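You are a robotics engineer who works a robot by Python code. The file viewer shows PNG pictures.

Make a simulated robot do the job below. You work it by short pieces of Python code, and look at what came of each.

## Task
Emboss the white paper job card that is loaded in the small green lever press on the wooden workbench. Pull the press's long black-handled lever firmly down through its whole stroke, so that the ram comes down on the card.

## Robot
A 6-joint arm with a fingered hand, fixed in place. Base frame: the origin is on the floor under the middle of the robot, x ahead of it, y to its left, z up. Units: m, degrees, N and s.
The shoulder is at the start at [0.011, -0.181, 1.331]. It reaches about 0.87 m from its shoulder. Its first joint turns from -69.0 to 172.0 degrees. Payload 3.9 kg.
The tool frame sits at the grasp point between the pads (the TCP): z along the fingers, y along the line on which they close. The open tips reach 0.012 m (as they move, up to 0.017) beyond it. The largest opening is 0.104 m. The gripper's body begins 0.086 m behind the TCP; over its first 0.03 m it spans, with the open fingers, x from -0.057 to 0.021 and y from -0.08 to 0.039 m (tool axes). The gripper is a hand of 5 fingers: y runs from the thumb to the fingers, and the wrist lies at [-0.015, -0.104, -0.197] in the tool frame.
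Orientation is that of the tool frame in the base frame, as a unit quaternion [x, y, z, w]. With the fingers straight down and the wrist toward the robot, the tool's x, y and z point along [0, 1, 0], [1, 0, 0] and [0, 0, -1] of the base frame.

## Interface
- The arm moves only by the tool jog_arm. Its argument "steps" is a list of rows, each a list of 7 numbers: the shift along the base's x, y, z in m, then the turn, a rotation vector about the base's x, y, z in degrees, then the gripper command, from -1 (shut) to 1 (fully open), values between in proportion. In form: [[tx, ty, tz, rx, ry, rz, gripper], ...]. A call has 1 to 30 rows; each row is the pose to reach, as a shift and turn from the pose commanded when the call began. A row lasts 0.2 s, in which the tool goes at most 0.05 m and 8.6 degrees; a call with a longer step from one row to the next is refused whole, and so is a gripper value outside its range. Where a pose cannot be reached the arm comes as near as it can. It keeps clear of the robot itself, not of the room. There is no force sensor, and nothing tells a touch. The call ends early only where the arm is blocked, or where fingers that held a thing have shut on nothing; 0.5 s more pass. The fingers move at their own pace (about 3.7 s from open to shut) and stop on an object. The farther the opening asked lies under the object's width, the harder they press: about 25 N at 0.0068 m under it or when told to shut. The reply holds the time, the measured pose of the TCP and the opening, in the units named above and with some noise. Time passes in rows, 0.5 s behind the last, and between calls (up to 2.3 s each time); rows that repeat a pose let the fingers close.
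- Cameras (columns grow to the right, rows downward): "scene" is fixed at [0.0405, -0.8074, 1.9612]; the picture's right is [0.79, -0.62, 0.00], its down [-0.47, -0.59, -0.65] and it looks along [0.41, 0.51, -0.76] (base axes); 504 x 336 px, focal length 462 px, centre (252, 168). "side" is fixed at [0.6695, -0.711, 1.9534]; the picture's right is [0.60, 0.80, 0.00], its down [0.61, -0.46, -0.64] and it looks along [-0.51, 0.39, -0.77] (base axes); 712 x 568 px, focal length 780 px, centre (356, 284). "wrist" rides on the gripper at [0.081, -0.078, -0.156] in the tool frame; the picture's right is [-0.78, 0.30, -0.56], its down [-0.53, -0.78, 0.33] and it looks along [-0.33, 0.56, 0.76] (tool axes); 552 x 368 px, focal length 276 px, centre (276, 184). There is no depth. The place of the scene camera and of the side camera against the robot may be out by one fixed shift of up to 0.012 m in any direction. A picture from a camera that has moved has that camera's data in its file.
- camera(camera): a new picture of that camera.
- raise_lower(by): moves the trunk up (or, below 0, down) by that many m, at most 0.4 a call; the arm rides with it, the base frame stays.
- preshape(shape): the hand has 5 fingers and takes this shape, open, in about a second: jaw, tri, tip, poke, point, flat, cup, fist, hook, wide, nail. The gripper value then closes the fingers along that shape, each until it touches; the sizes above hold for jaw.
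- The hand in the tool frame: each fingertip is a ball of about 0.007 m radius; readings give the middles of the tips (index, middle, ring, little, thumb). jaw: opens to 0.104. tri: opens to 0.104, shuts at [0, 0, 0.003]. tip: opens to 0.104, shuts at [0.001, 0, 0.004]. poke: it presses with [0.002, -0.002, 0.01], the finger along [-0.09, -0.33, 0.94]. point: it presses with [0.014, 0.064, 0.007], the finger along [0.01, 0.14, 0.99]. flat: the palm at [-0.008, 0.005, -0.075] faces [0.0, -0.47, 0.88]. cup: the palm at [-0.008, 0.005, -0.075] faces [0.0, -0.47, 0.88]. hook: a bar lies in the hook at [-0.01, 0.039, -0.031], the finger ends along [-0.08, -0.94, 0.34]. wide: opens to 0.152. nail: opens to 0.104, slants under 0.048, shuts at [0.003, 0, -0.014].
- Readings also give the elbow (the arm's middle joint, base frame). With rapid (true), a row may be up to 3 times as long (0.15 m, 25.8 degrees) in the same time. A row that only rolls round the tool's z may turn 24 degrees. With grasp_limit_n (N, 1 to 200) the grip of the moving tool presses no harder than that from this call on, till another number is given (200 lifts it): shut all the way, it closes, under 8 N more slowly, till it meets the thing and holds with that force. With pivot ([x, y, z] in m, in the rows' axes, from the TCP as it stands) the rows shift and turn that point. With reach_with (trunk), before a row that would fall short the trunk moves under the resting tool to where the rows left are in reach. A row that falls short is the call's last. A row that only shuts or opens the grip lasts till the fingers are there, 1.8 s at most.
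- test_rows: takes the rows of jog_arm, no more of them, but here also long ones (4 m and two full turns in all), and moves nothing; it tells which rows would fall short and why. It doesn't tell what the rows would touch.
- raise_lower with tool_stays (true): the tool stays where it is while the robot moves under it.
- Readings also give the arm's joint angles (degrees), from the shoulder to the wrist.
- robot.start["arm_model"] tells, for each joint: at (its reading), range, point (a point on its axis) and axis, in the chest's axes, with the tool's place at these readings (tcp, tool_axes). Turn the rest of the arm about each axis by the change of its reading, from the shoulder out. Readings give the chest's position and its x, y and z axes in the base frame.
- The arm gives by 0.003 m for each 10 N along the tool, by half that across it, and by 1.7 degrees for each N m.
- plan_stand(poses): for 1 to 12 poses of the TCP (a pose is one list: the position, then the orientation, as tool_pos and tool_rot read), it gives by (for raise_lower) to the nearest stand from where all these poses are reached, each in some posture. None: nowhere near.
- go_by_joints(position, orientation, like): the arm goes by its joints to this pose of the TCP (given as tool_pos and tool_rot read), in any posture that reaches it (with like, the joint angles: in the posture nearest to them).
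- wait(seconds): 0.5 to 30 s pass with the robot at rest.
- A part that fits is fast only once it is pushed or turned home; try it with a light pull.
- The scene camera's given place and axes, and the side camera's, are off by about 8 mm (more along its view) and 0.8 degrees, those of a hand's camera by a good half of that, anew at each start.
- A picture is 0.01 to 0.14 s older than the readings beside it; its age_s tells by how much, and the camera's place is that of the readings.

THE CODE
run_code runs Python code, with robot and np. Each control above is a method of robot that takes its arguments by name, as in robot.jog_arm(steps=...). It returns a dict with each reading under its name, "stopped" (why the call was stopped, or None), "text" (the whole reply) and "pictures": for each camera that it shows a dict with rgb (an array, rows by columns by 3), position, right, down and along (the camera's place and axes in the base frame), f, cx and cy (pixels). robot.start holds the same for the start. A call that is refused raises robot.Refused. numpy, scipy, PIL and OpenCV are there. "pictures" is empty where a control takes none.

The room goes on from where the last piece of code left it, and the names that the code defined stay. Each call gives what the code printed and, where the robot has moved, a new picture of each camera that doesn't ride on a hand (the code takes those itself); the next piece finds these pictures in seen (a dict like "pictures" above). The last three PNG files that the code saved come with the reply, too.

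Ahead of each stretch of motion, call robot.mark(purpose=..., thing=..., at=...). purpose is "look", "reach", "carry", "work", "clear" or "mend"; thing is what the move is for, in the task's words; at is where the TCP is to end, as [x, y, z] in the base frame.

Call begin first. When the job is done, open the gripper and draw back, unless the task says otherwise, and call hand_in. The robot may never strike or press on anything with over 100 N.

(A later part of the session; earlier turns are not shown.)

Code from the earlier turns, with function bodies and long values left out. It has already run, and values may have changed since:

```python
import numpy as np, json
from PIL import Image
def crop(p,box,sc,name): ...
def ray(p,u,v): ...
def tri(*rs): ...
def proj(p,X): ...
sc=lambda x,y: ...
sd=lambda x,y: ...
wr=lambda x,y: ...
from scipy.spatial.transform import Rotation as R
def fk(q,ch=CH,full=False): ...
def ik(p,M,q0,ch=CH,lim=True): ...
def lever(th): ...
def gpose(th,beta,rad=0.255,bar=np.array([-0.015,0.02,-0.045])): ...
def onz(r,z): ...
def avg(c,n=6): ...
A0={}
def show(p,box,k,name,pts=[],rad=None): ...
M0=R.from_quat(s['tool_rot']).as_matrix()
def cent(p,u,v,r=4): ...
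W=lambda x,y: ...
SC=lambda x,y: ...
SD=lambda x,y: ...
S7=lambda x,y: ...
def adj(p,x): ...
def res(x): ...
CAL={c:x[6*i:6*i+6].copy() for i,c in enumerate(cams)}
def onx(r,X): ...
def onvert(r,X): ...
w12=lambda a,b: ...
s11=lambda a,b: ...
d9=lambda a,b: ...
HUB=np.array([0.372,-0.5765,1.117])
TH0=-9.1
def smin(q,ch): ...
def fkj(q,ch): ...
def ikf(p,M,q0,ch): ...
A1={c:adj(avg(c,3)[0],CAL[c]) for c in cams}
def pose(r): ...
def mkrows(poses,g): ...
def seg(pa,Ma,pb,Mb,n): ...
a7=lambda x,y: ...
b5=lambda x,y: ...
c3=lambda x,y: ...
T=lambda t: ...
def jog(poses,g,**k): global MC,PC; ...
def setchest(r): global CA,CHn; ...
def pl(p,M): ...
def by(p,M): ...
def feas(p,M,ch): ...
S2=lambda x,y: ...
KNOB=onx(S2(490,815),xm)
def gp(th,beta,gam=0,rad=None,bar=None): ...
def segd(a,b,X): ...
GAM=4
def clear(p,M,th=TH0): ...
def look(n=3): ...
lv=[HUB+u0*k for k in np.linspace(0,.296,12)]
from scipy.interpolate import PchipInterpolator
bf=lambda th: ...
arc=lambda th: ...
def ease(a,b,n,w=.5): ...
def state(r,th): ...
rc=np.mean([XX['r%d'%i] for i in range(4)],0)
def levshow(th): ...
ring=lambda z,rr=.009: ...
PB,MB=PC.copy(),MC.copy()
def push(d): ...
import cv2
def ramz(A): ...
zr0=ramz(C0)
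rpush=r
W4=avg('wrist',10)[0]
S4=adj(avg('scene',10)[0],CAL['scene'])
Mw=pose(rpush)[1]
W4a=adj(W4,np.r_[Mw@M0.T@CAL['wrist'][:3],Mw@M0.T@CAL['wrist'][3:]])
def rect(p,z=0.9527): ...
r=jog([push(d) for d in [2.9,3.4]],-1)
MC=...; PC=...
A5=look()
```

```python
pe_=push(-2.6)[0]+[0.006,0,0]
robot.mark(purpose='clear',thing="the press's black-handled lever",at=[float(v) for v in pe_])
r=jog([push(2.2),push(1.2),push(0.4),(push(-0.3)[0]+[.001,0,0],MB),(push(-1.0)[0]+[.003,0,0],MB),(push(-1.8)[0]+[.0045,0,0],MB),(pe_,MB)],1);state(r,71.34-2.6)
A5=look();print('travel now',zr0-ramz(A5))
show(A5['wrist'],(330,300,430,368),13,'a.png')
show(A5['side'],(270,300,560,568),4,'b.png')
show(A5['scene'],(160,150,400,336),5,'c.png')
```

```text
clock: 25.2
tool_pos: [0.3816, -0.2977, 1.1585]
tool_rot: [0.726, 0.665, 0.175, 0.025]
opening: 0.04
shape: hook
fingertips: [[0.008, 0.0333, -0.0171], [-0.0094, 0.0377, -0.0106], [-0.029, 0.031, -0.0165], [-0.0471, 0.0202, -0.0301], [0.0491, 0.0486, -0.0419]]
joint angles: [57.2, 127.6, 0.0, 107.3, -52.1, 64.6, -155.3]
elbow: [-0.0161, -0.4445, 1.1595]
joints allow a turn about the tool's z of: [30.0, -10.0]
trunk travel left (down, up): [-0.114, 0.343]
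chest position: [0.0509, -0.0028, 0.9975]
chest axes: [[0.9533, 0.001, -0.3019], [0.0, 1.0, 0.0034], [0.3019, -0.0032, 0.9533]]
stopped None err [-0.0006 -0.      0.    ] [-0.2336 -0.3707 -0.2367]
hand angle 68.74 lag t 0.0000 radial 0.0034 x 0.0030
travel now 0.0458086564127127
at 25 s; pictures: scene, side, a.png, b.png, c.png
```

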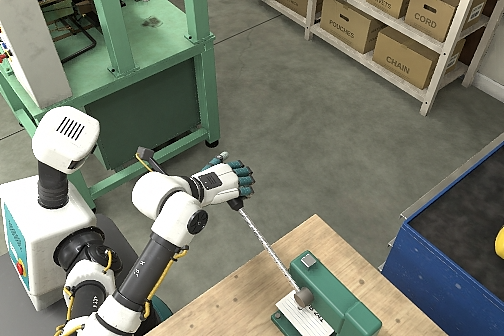

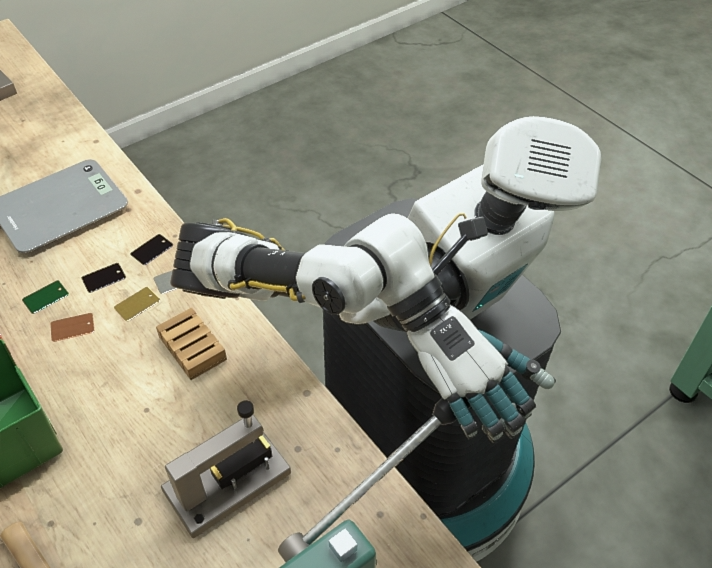

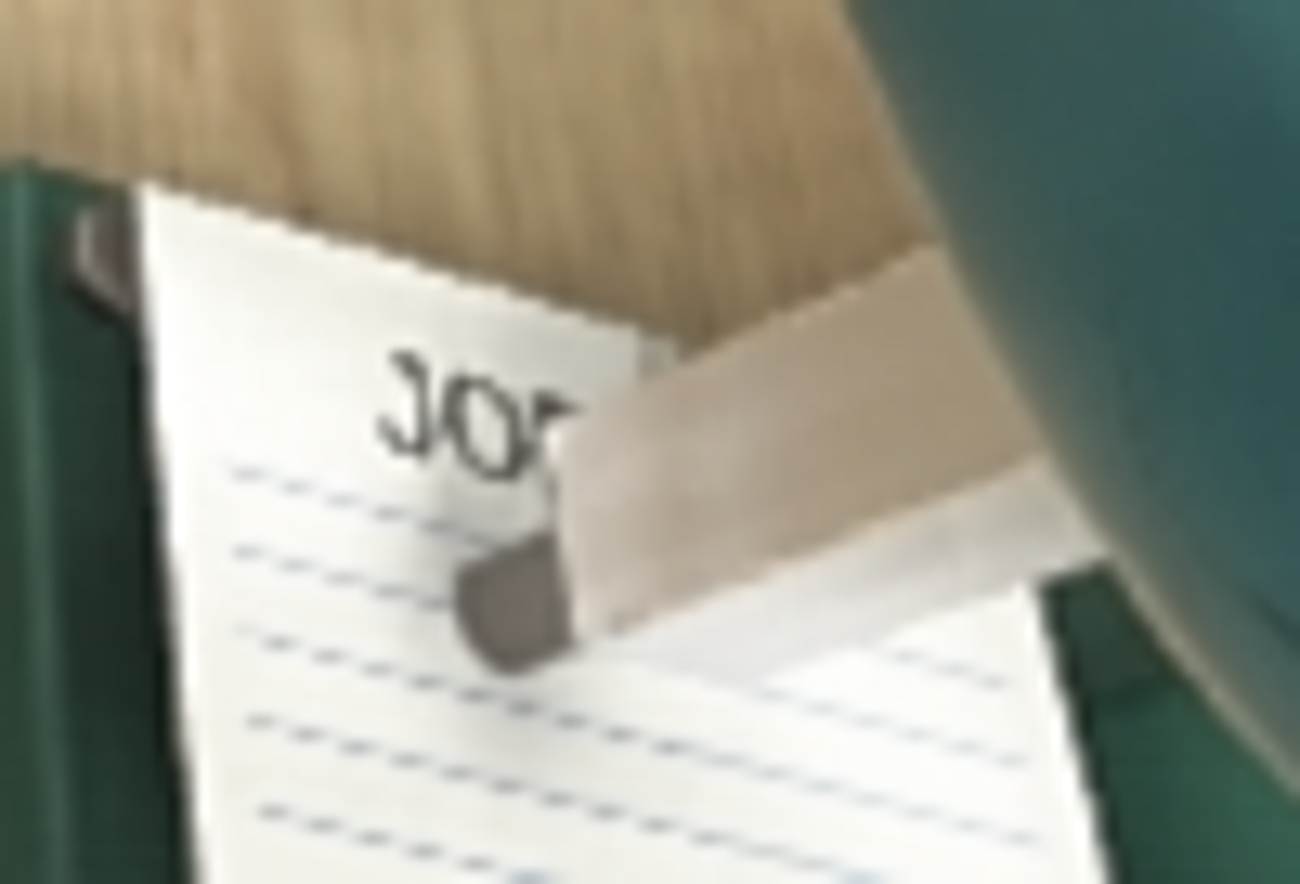

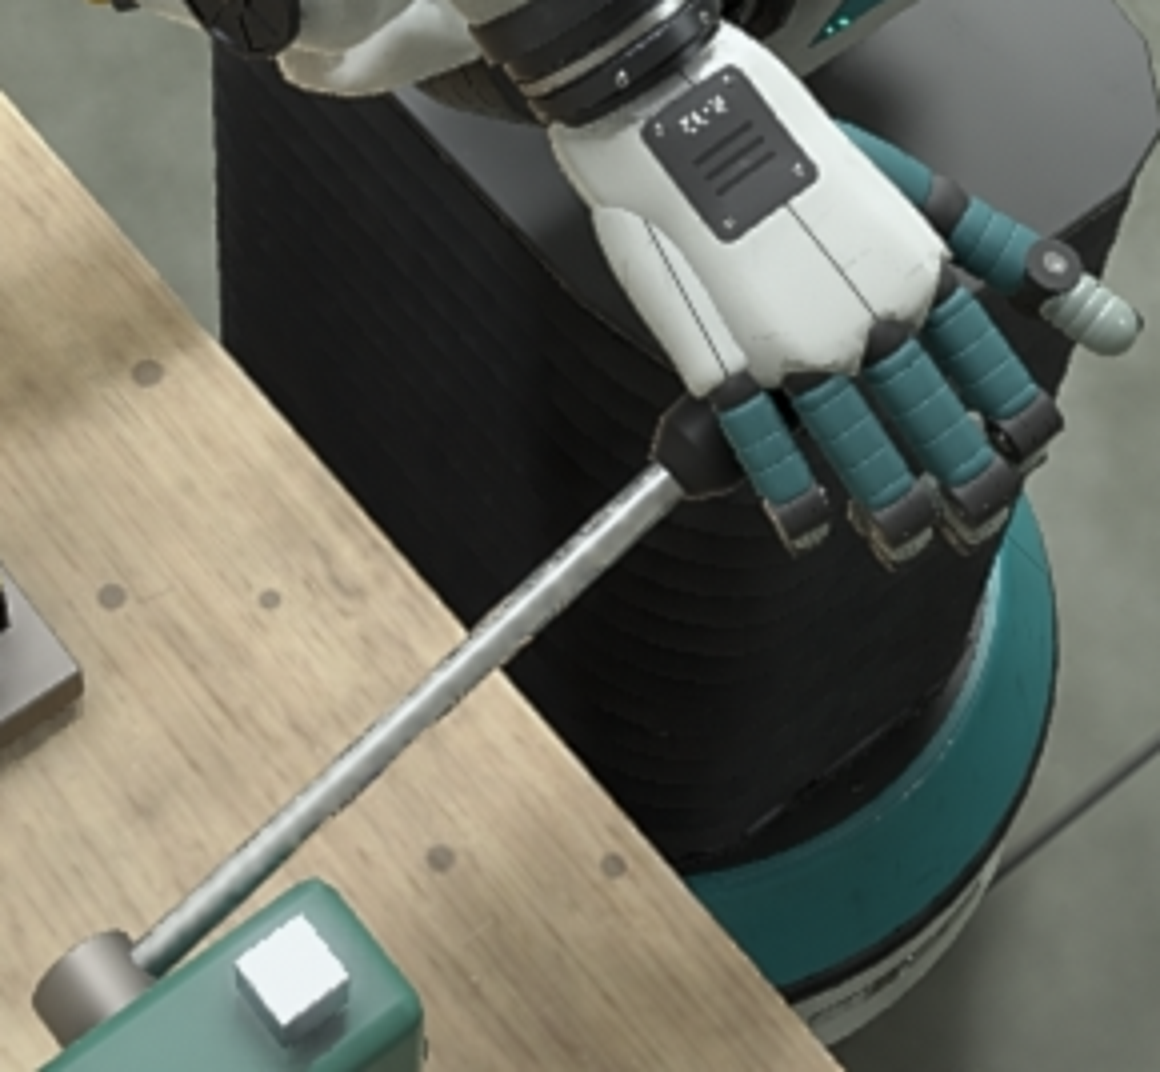

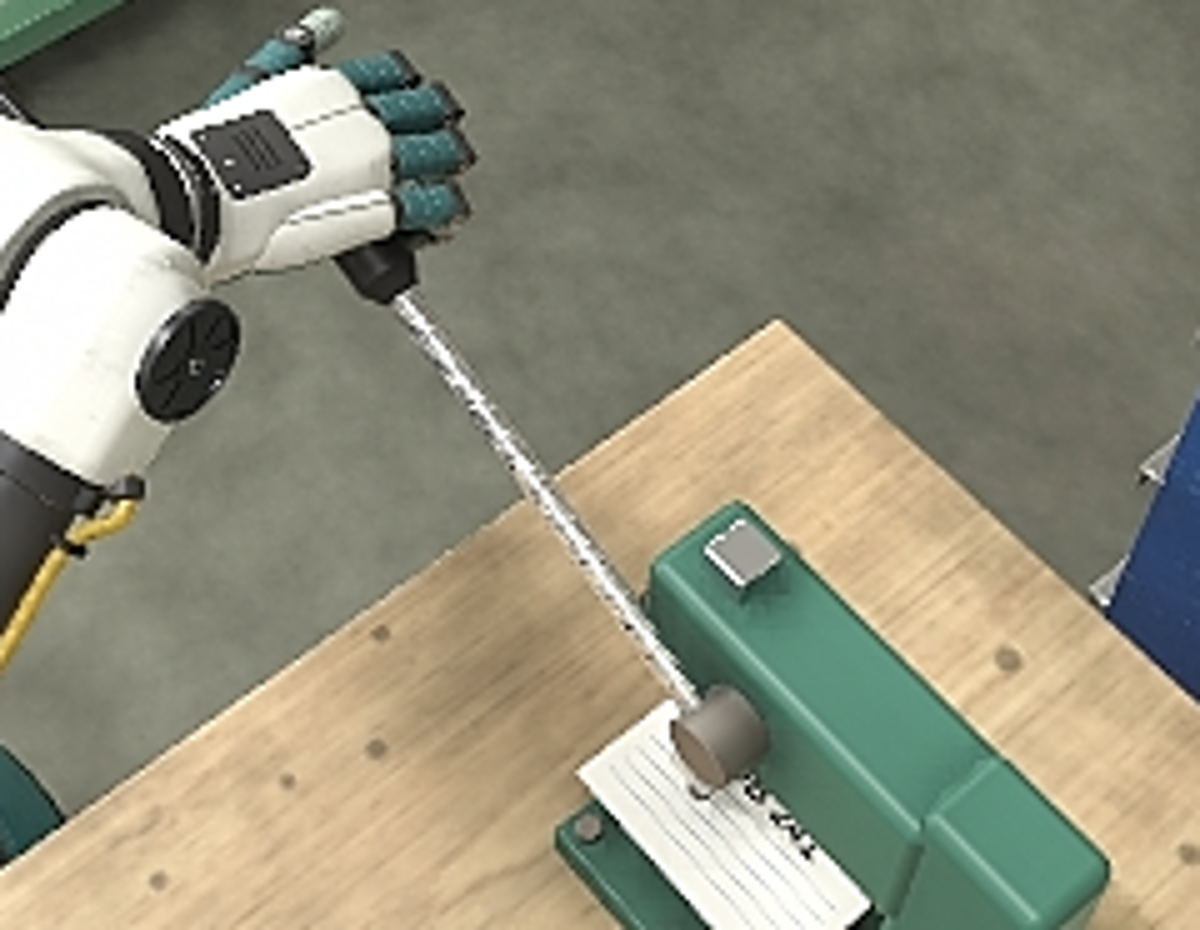

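```python
print('travel now',zr0-ramz(look()))
BAR2=np.array([-0.015,0.002,-0.060])
b2=PchipInterpolator([-20,TH0,20,52,70],[45,48,60,73,73.5])
arc2=lambda th:gp(th,float(b2(th)),GAM,bar=BAR2)
c=PC+MC@BAR2-HUB;ths_=np.degrees(np.arctan2(c[1],c[2]));print(ths_,c[0])
pa_,Ma_=arc2(ths_);dp=PC-pa_;dr=R.from_matrix(MC@Ma_.T).as_rotvec();print(dp,np.degrees(dr))
tt=ease(ths_,50,6,.6);path=[]
for i,t in enumerate(tt):
    w=max(0,1-(i+1)/3);p,M=arc2(t);path.append((p+w*dp,R.from_rotvec(w*dr).as_matrix()@M));print(round(t,1),clear(*path[-1],th=69.3))
robot.mark(purpose='clear',thing="the press's black-handled lever",at=[float(v) for v in path[-1][0]])
r=jog(path,1)
if r['stopped']: PC,MC=pose(r)
A6=look();print('travel now',zr0-ramz(A6))
show(A6['wrist'],(280,250,552,368),5,'a.png')
show(A6['scene'],(270,270,340,336),15,'c.png')
```

```text
travel now 0.04581186222039557
69.34897982064054 -0.00548464583387509
[-0.0059 -0.0029 -0.0024] [-6.8537 -0.0934  0.9263]
67.2 {'palm': 0.009, 'tips': 0.003, 'little': 0.012, 'thumb': 0.009}
63.8 {'palm': 0.023, 'tips': 0.001, 'little': 0.016, 'thumb': 0.023}
59.7 {'palm': 0.037, 'tips': 0.007, 'little': 0.024, 'thumb': 0.043}
55.6 {'palm': 0.052, 'tips': 0.019, 'little': 0.035, 'thumb': 0.063}
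52.1 {'palm': 0.064, 'tips': 0.03, 'little': 0.045, 'thumb': 0.079}
50.0 {'palm': 0.072, 'tips': 0.038, 'little': 0.052, 'thumb': 0.089}
clock: 26.8
tool_pos: [0.3909, -0.3252, 1.2505]
tool_rot: [0.718, 0.603, 0.319, -0.137]
opening: 0.04
shape: hook
fingertips: [[0.008, 0.0333, -0.0171], [-0.0094, 0.0377, -0.0106], [-0.029, 0.031, -0.0165], [-0.0471, 0.0202, -0.0301], [0.0503, 0.0479, -0.0413]]
joint angles: [51.3, 126.5, 0.0, 88.0, -32.6, 68.2, -155.1]
elbow: [0.0033, -0.4516, 1.1652]
joints allow a turn about the tool's z of: [60.0, -10.0]
trunk travel left (down, up): [-0.114, 0.343]
chest position: [0.051, -0.0029, 0.9975]
chest axes: [[0.9533, 0.001, -0.302], [0.0001, 1.0, 0.0035], [0.302, -0.0033, 0.9533]]
stopped None err [ 0.0021  0.0001 -0.0014] [-0.5547  0.0838  0.0224]
travel now 0.03415433579068061
at 27 s; pictures: scene, side, a.png, c.png
```

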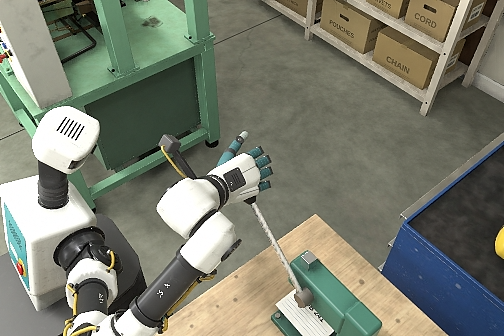

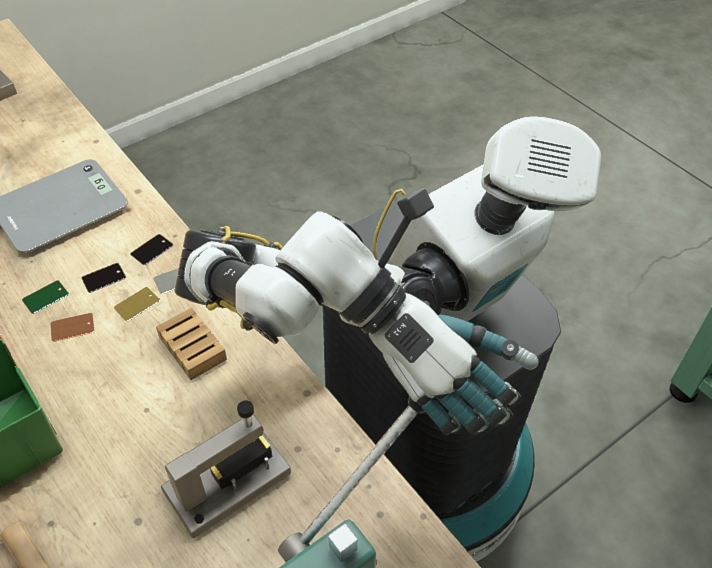

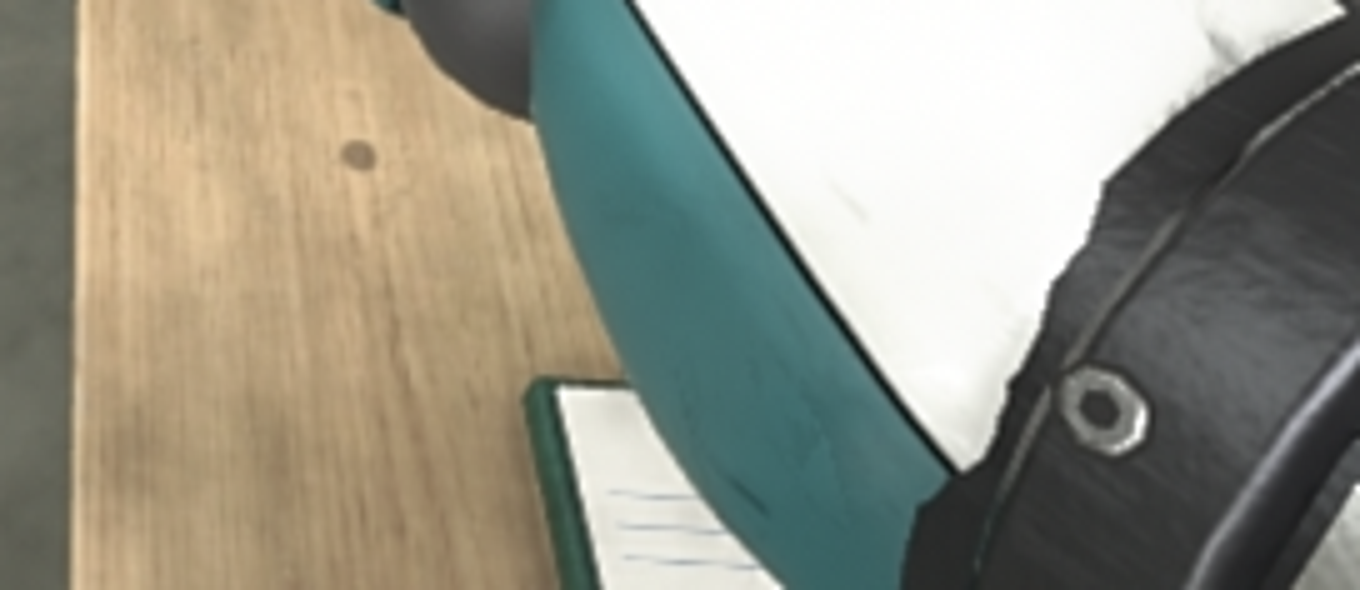

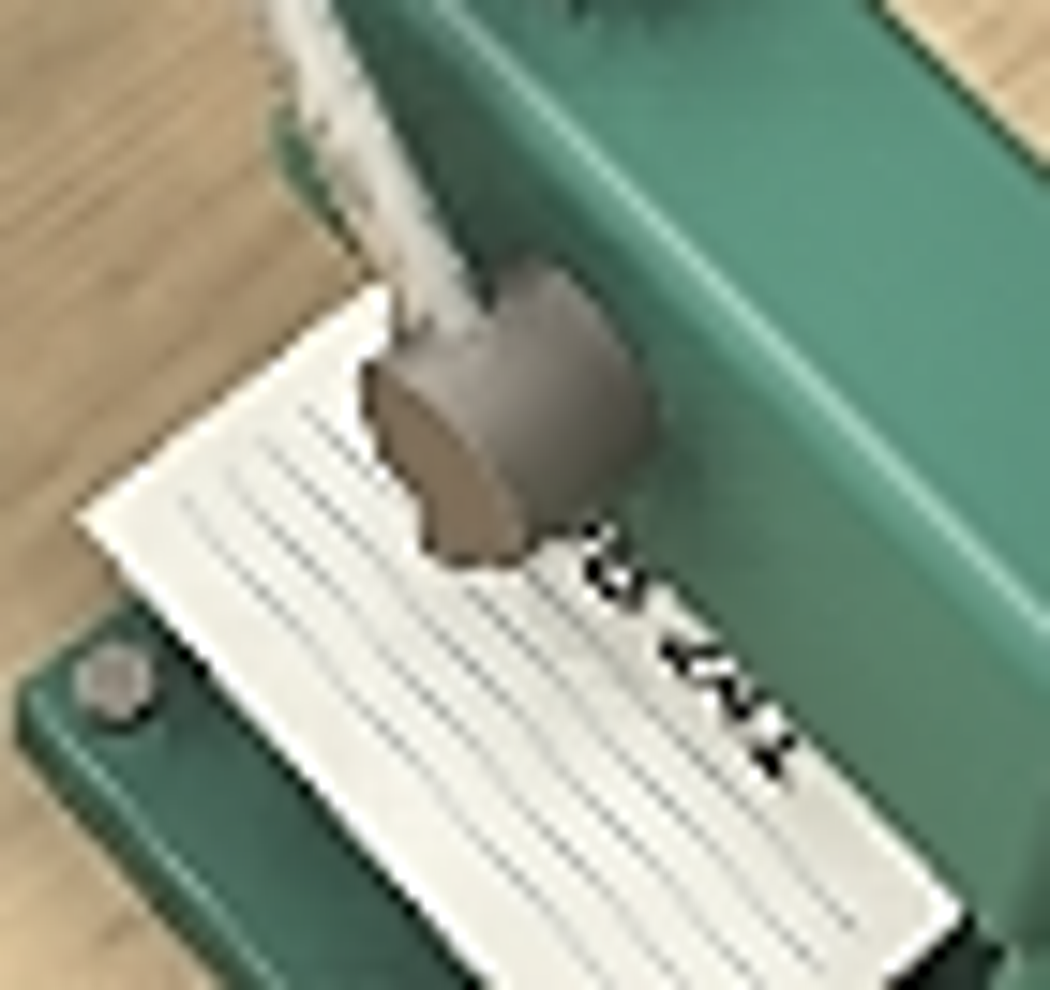

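```python
b2=PchipInterpolator([-20,-13,20,52,70],[40,43,59,73,73.5])
tt=ease(50,-12.8,13,.6);path=[arc2(t) for t in tt]
q=np.array(r['joint angles'])
for t,(p,M) in zip(tt,path): q,e,s_,m_=ikf(p,M,q,CHn);print(round(t,1),round(e,2),round(s_,2),round(m_,1),np.linalg.norm(fkj(q,CHn)[3][2]-KNOB).round(3))
for h in np.linspace(0,.12,7): print(round(h,3),clear(path[-1][0]+[0,0,h],path[-1][1]))
t=robot.test_rows(steps=mkrows(path,1))['text'];print(t)
if t.startswith('every row'):
    robot.mark(purpose='work',thing="the press's black-handled lever",at=[float(v) for v in path[-1][0]])
    r=jog(path,1)
    if r['stopped']: PC,MC=pose(r)
    A6=look();print('travel now',zr0-ramz(A6))
    p,M=pose(r)
    for h in np.linspace(0,.12,7): print(round(h,3),clear(p+[0,0,h],M))
    show(A6['side'],(120,330,380,568),4.5,'b.png',lv[-1:],0.007)
    show(A6['scene'],(270,270,340,336),15,'c.png')
```

```text
47.4 0.0 0.31 17.2 0.189
43.7 0.0 0.3 17.7 0.187
39.1 0.0 0.29 18.9 0.184
33.8 0.0 0.28 20.8 0.18
27.9 0.01 0.27 21.9 0.175
21.7 0.01 0.25 22.4 0.17
15.5 0.01 0.24 22.8 0.165
9.3 0.02 0.22 23.2 0.159
3.4 0.02 0.2 23.5 0.154
-1.9 0.03 0.18 23.7 0.148
-6.5 0.0 0.16 23.9 0.143
-10.2 0.0 0.14 24.0 0.139
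-12.8 0.03 0.13 24.0 0.135
0.0 {'palm': 0.014, 'tips': 0.012, 'little': 0.02, 'thumb': 0.014}
0.02 {'palm': 0.011, 'tips': 0.011, 'little': 0.017, 'thumb': 0.022}
0.04 {'palm': 0.008, 'tips': 0.011, 'little': 0.014, 'thumb': 0.036}
0.06 {'palm': 0.005, 'tips': 0.012, 'little': 0.011, 'thumb': 0.053}
0.08 {'palm': 0.008, 'tips': 0.02, 'little': 0.015, 'thumb': 0.069}
0.1 {'palm': 0.023, 'tips': 0.034, 'little': 0.027, 'thumb': 0.087}
0.12 {'palm': 0.041, 'tips': 0.051, 'little': 0.043, 'thumb': 0.105}
every row is in reach
fingertips at the last pose, as now bent (base frame): [[0.427, -0.635, 1.395], [0.433, -0.629, 1.378], [0.424, -0.625, 1.361], [0.405, -0.622, 1.343], [0.423, -0.672, 1.43]]
clock: 30.1
tool_pos: [0.4172, -0.5978, 1.3966]
tool_rot: [0.646, 0.172, 0.656, -0.35]
opening: 0.04
shape: hook
fingertips: [[0.008, 0.0333, -0.0171], [-0.0094, 0.0377, -0.0106], [-0.029, 0.031, -0.0165], [-0.0471, 0.0202, -0.0301], [0.0488, 0.048, -0.042]]
joint angles: [27.1, 123.1, 0.0, 32.7, -6.8, 70.1, -129.5]
elbow: [0.0873, -0.4577, 1.1702]
joints allow a turn about the tool's z of: [10.0, -30.0]
trunk travel left (down, up): [-0.114, 0.343]
chest position: [0.0506, -0.0041, 0.9975]
chest axes: [[0.953, 0.0014, -0.3029], [0.0, 1.0, 0.0045], [0.3029, -0.0043, 0.953]]
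stopped None err [ 0.0018 -0.0005 -0.0019] [-0.3247  0.7605  0.2842]
travel now -0.0005901645563468616
0.0 {'palm': 0.015, 'tips': 0.013, 'little': 0.022, 'thumb': 0.013}
0.02 {'palm': 0.012, 'tips': 0.013, 'little': 0.019, 'thumb': 0.021}
0.04 {'palm': 0.009, 'tips': 0.012, 'little': 0.016, 'thumb': 0.035}
0.06 {'palm': 0.006, 'tips': 0.013, 'little': 0.013, 'thumb': 0.051}
0.08 {'palm': 0.008, 'tips': 0.02, 'little': 0.015, 'thumb': 0.068}
0.1 {'palm': 0.023, 'tips': 0.033, 'little': 0.027, 'thumb': 0.086}
0.12 {'palm': 0.04, 'tips': 0.05, 'little': 0.042, 'thumb': 0.104}
at 30 s; pictures: scene, side, b.png, c.png
```

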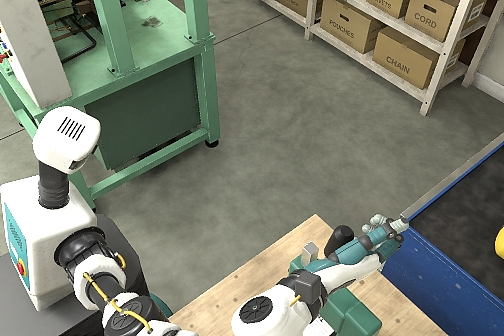

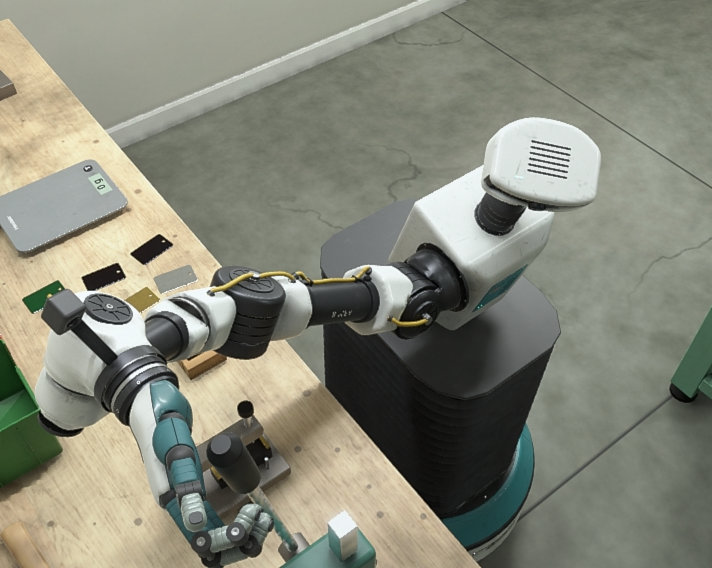

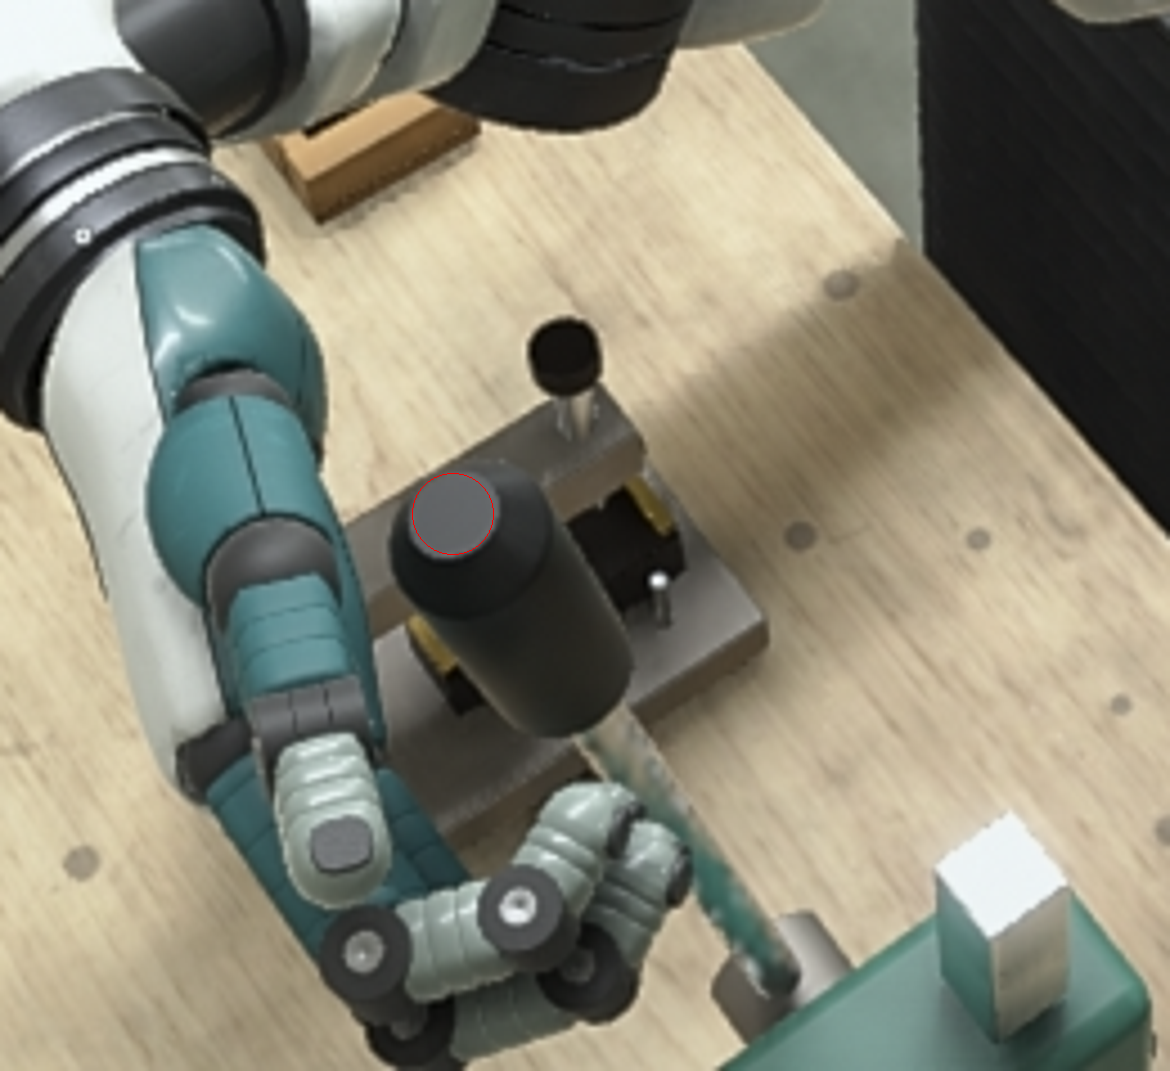

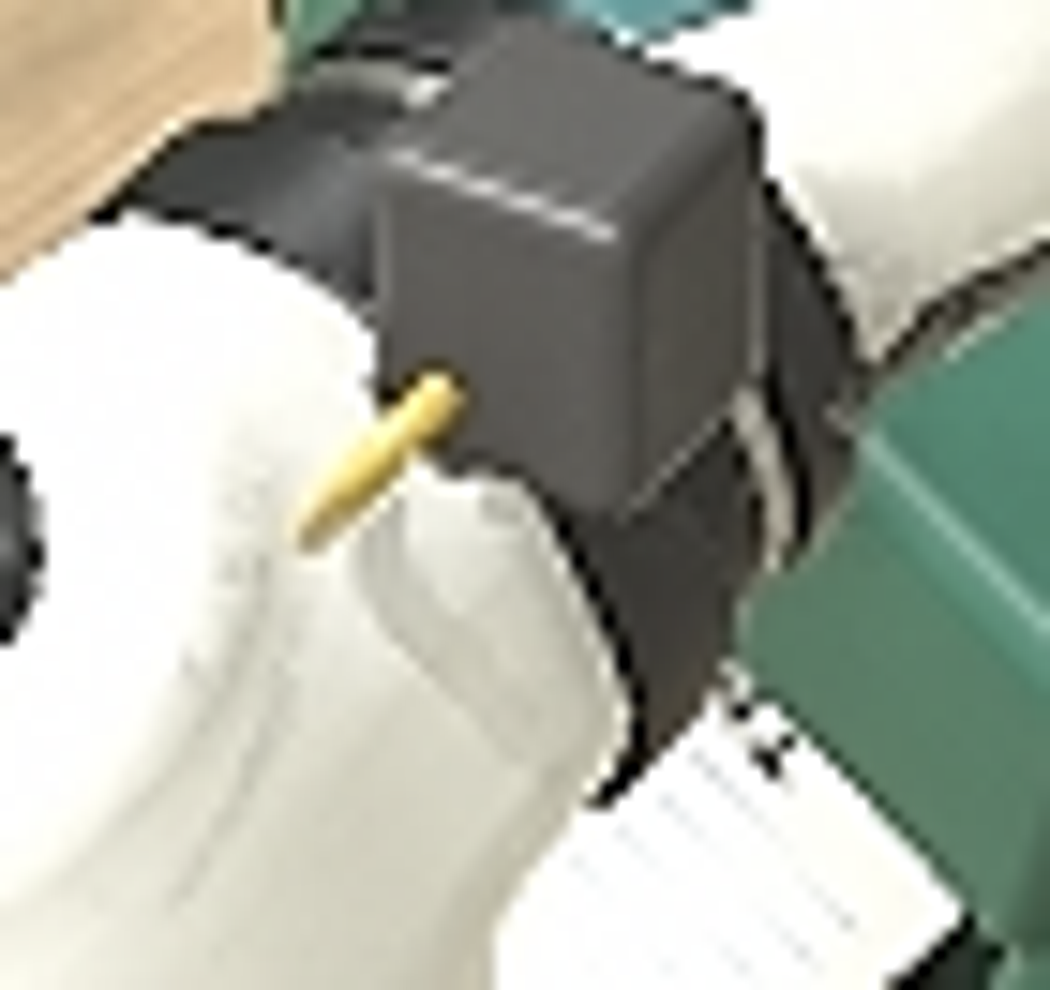

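```python
robot.mark(purpose='clear',thing="the press's black-handled lever",at=[float(v) for v in PC+[0,0,0.2]])
r=robot.raise_lower(by=0.2);print(r['text'],r['stopped'])
A7=look(6);print('travel',zr0-ramz(A7),clear(*pose(r)))
Image.fromarray(np.hstack([A0['side']['rgb'][:,:480],A7['side']['rgb'][:,:480]]).astype(np.uint8)).save('a.png')
show(A7['scene'],(270,270,340,336),15,'c.png')
```

```text
clock: 33.1
tool_pos: [0.4168, -0.5987, 1.5959]
tool_rot: [0.642, 0.17, 0.659, -0.353]
opening: 0.04
shape: hook
fingertips: [[0.008, 0.0333, -0.0171], [-0.0094, 0.0377, -0.0106], [-0.029, 0.031, -0.0165], [-0.0471, 0.0202, -0.0301], [0.0488, 0.048, -0.042]]
joint angles: [3.5, 122.9, 0.0, 35.0, 1.6, 62.6, -133.7]
elbow: [0.0506, -0.4602, 1.3908]
trunk travel left (down, up): [-0.314, 0.143]
chest position: [-0.0141, -0.0047, 1.2115]
chest axes: [[0.9985, 0.0003, -0.0552], [0.0, 1.0, 0.0047], [0.0552, -0.0047, 0.9985]] None
travel -0.0003221447829941937 {'palm': 0.116, 'tips': 0.124, 'little': 0.116, 'thumb': 0.179}
at 33 s; pictures: scene, side, a.png, c.png
```

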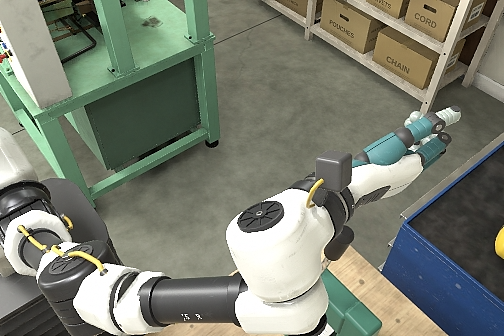

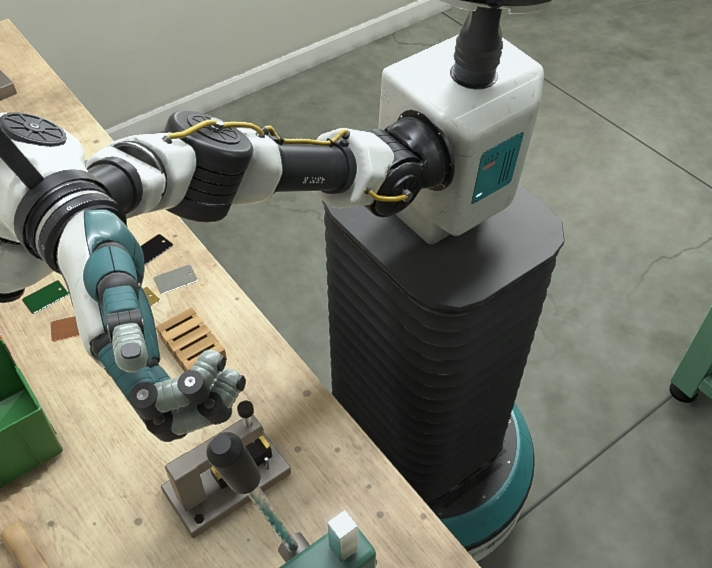

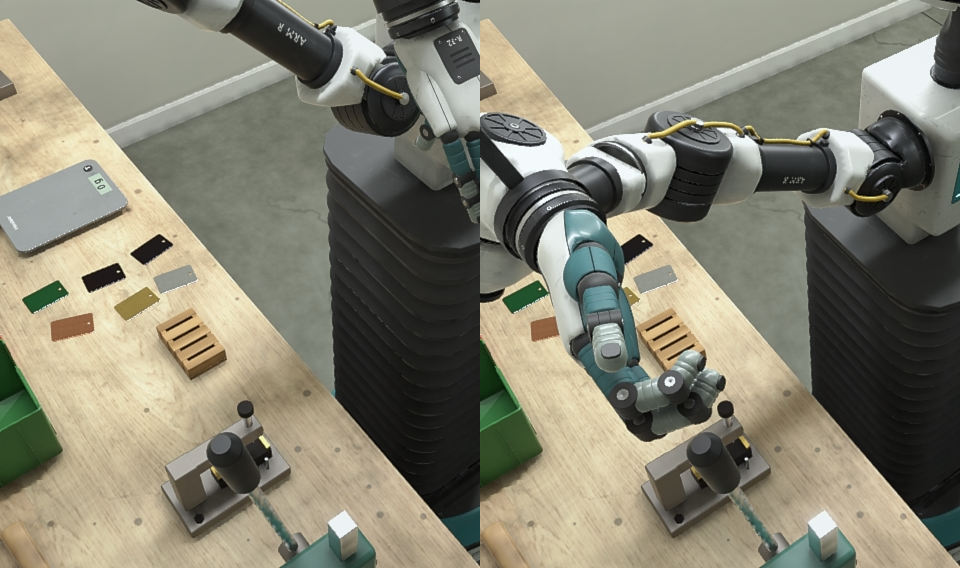

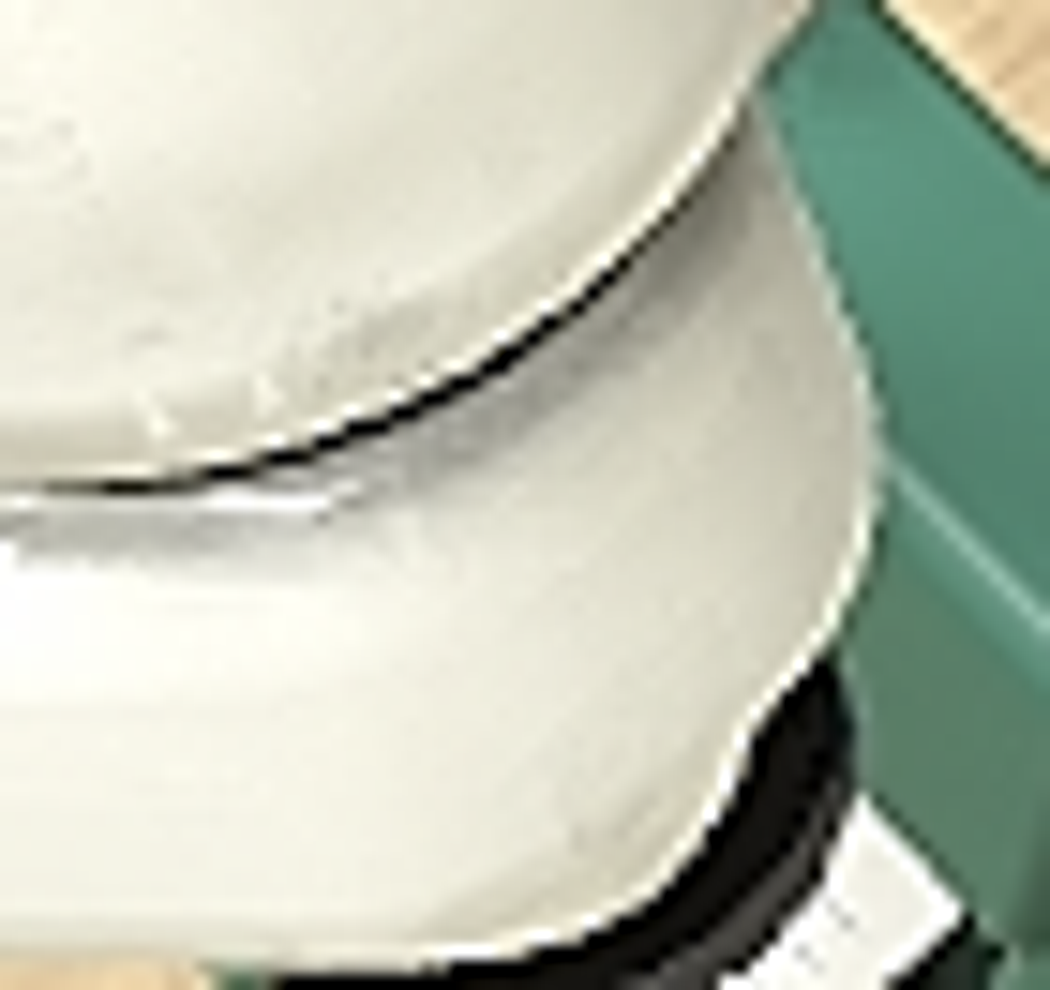

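Request:
hand_in()

```text
Handed in.
```

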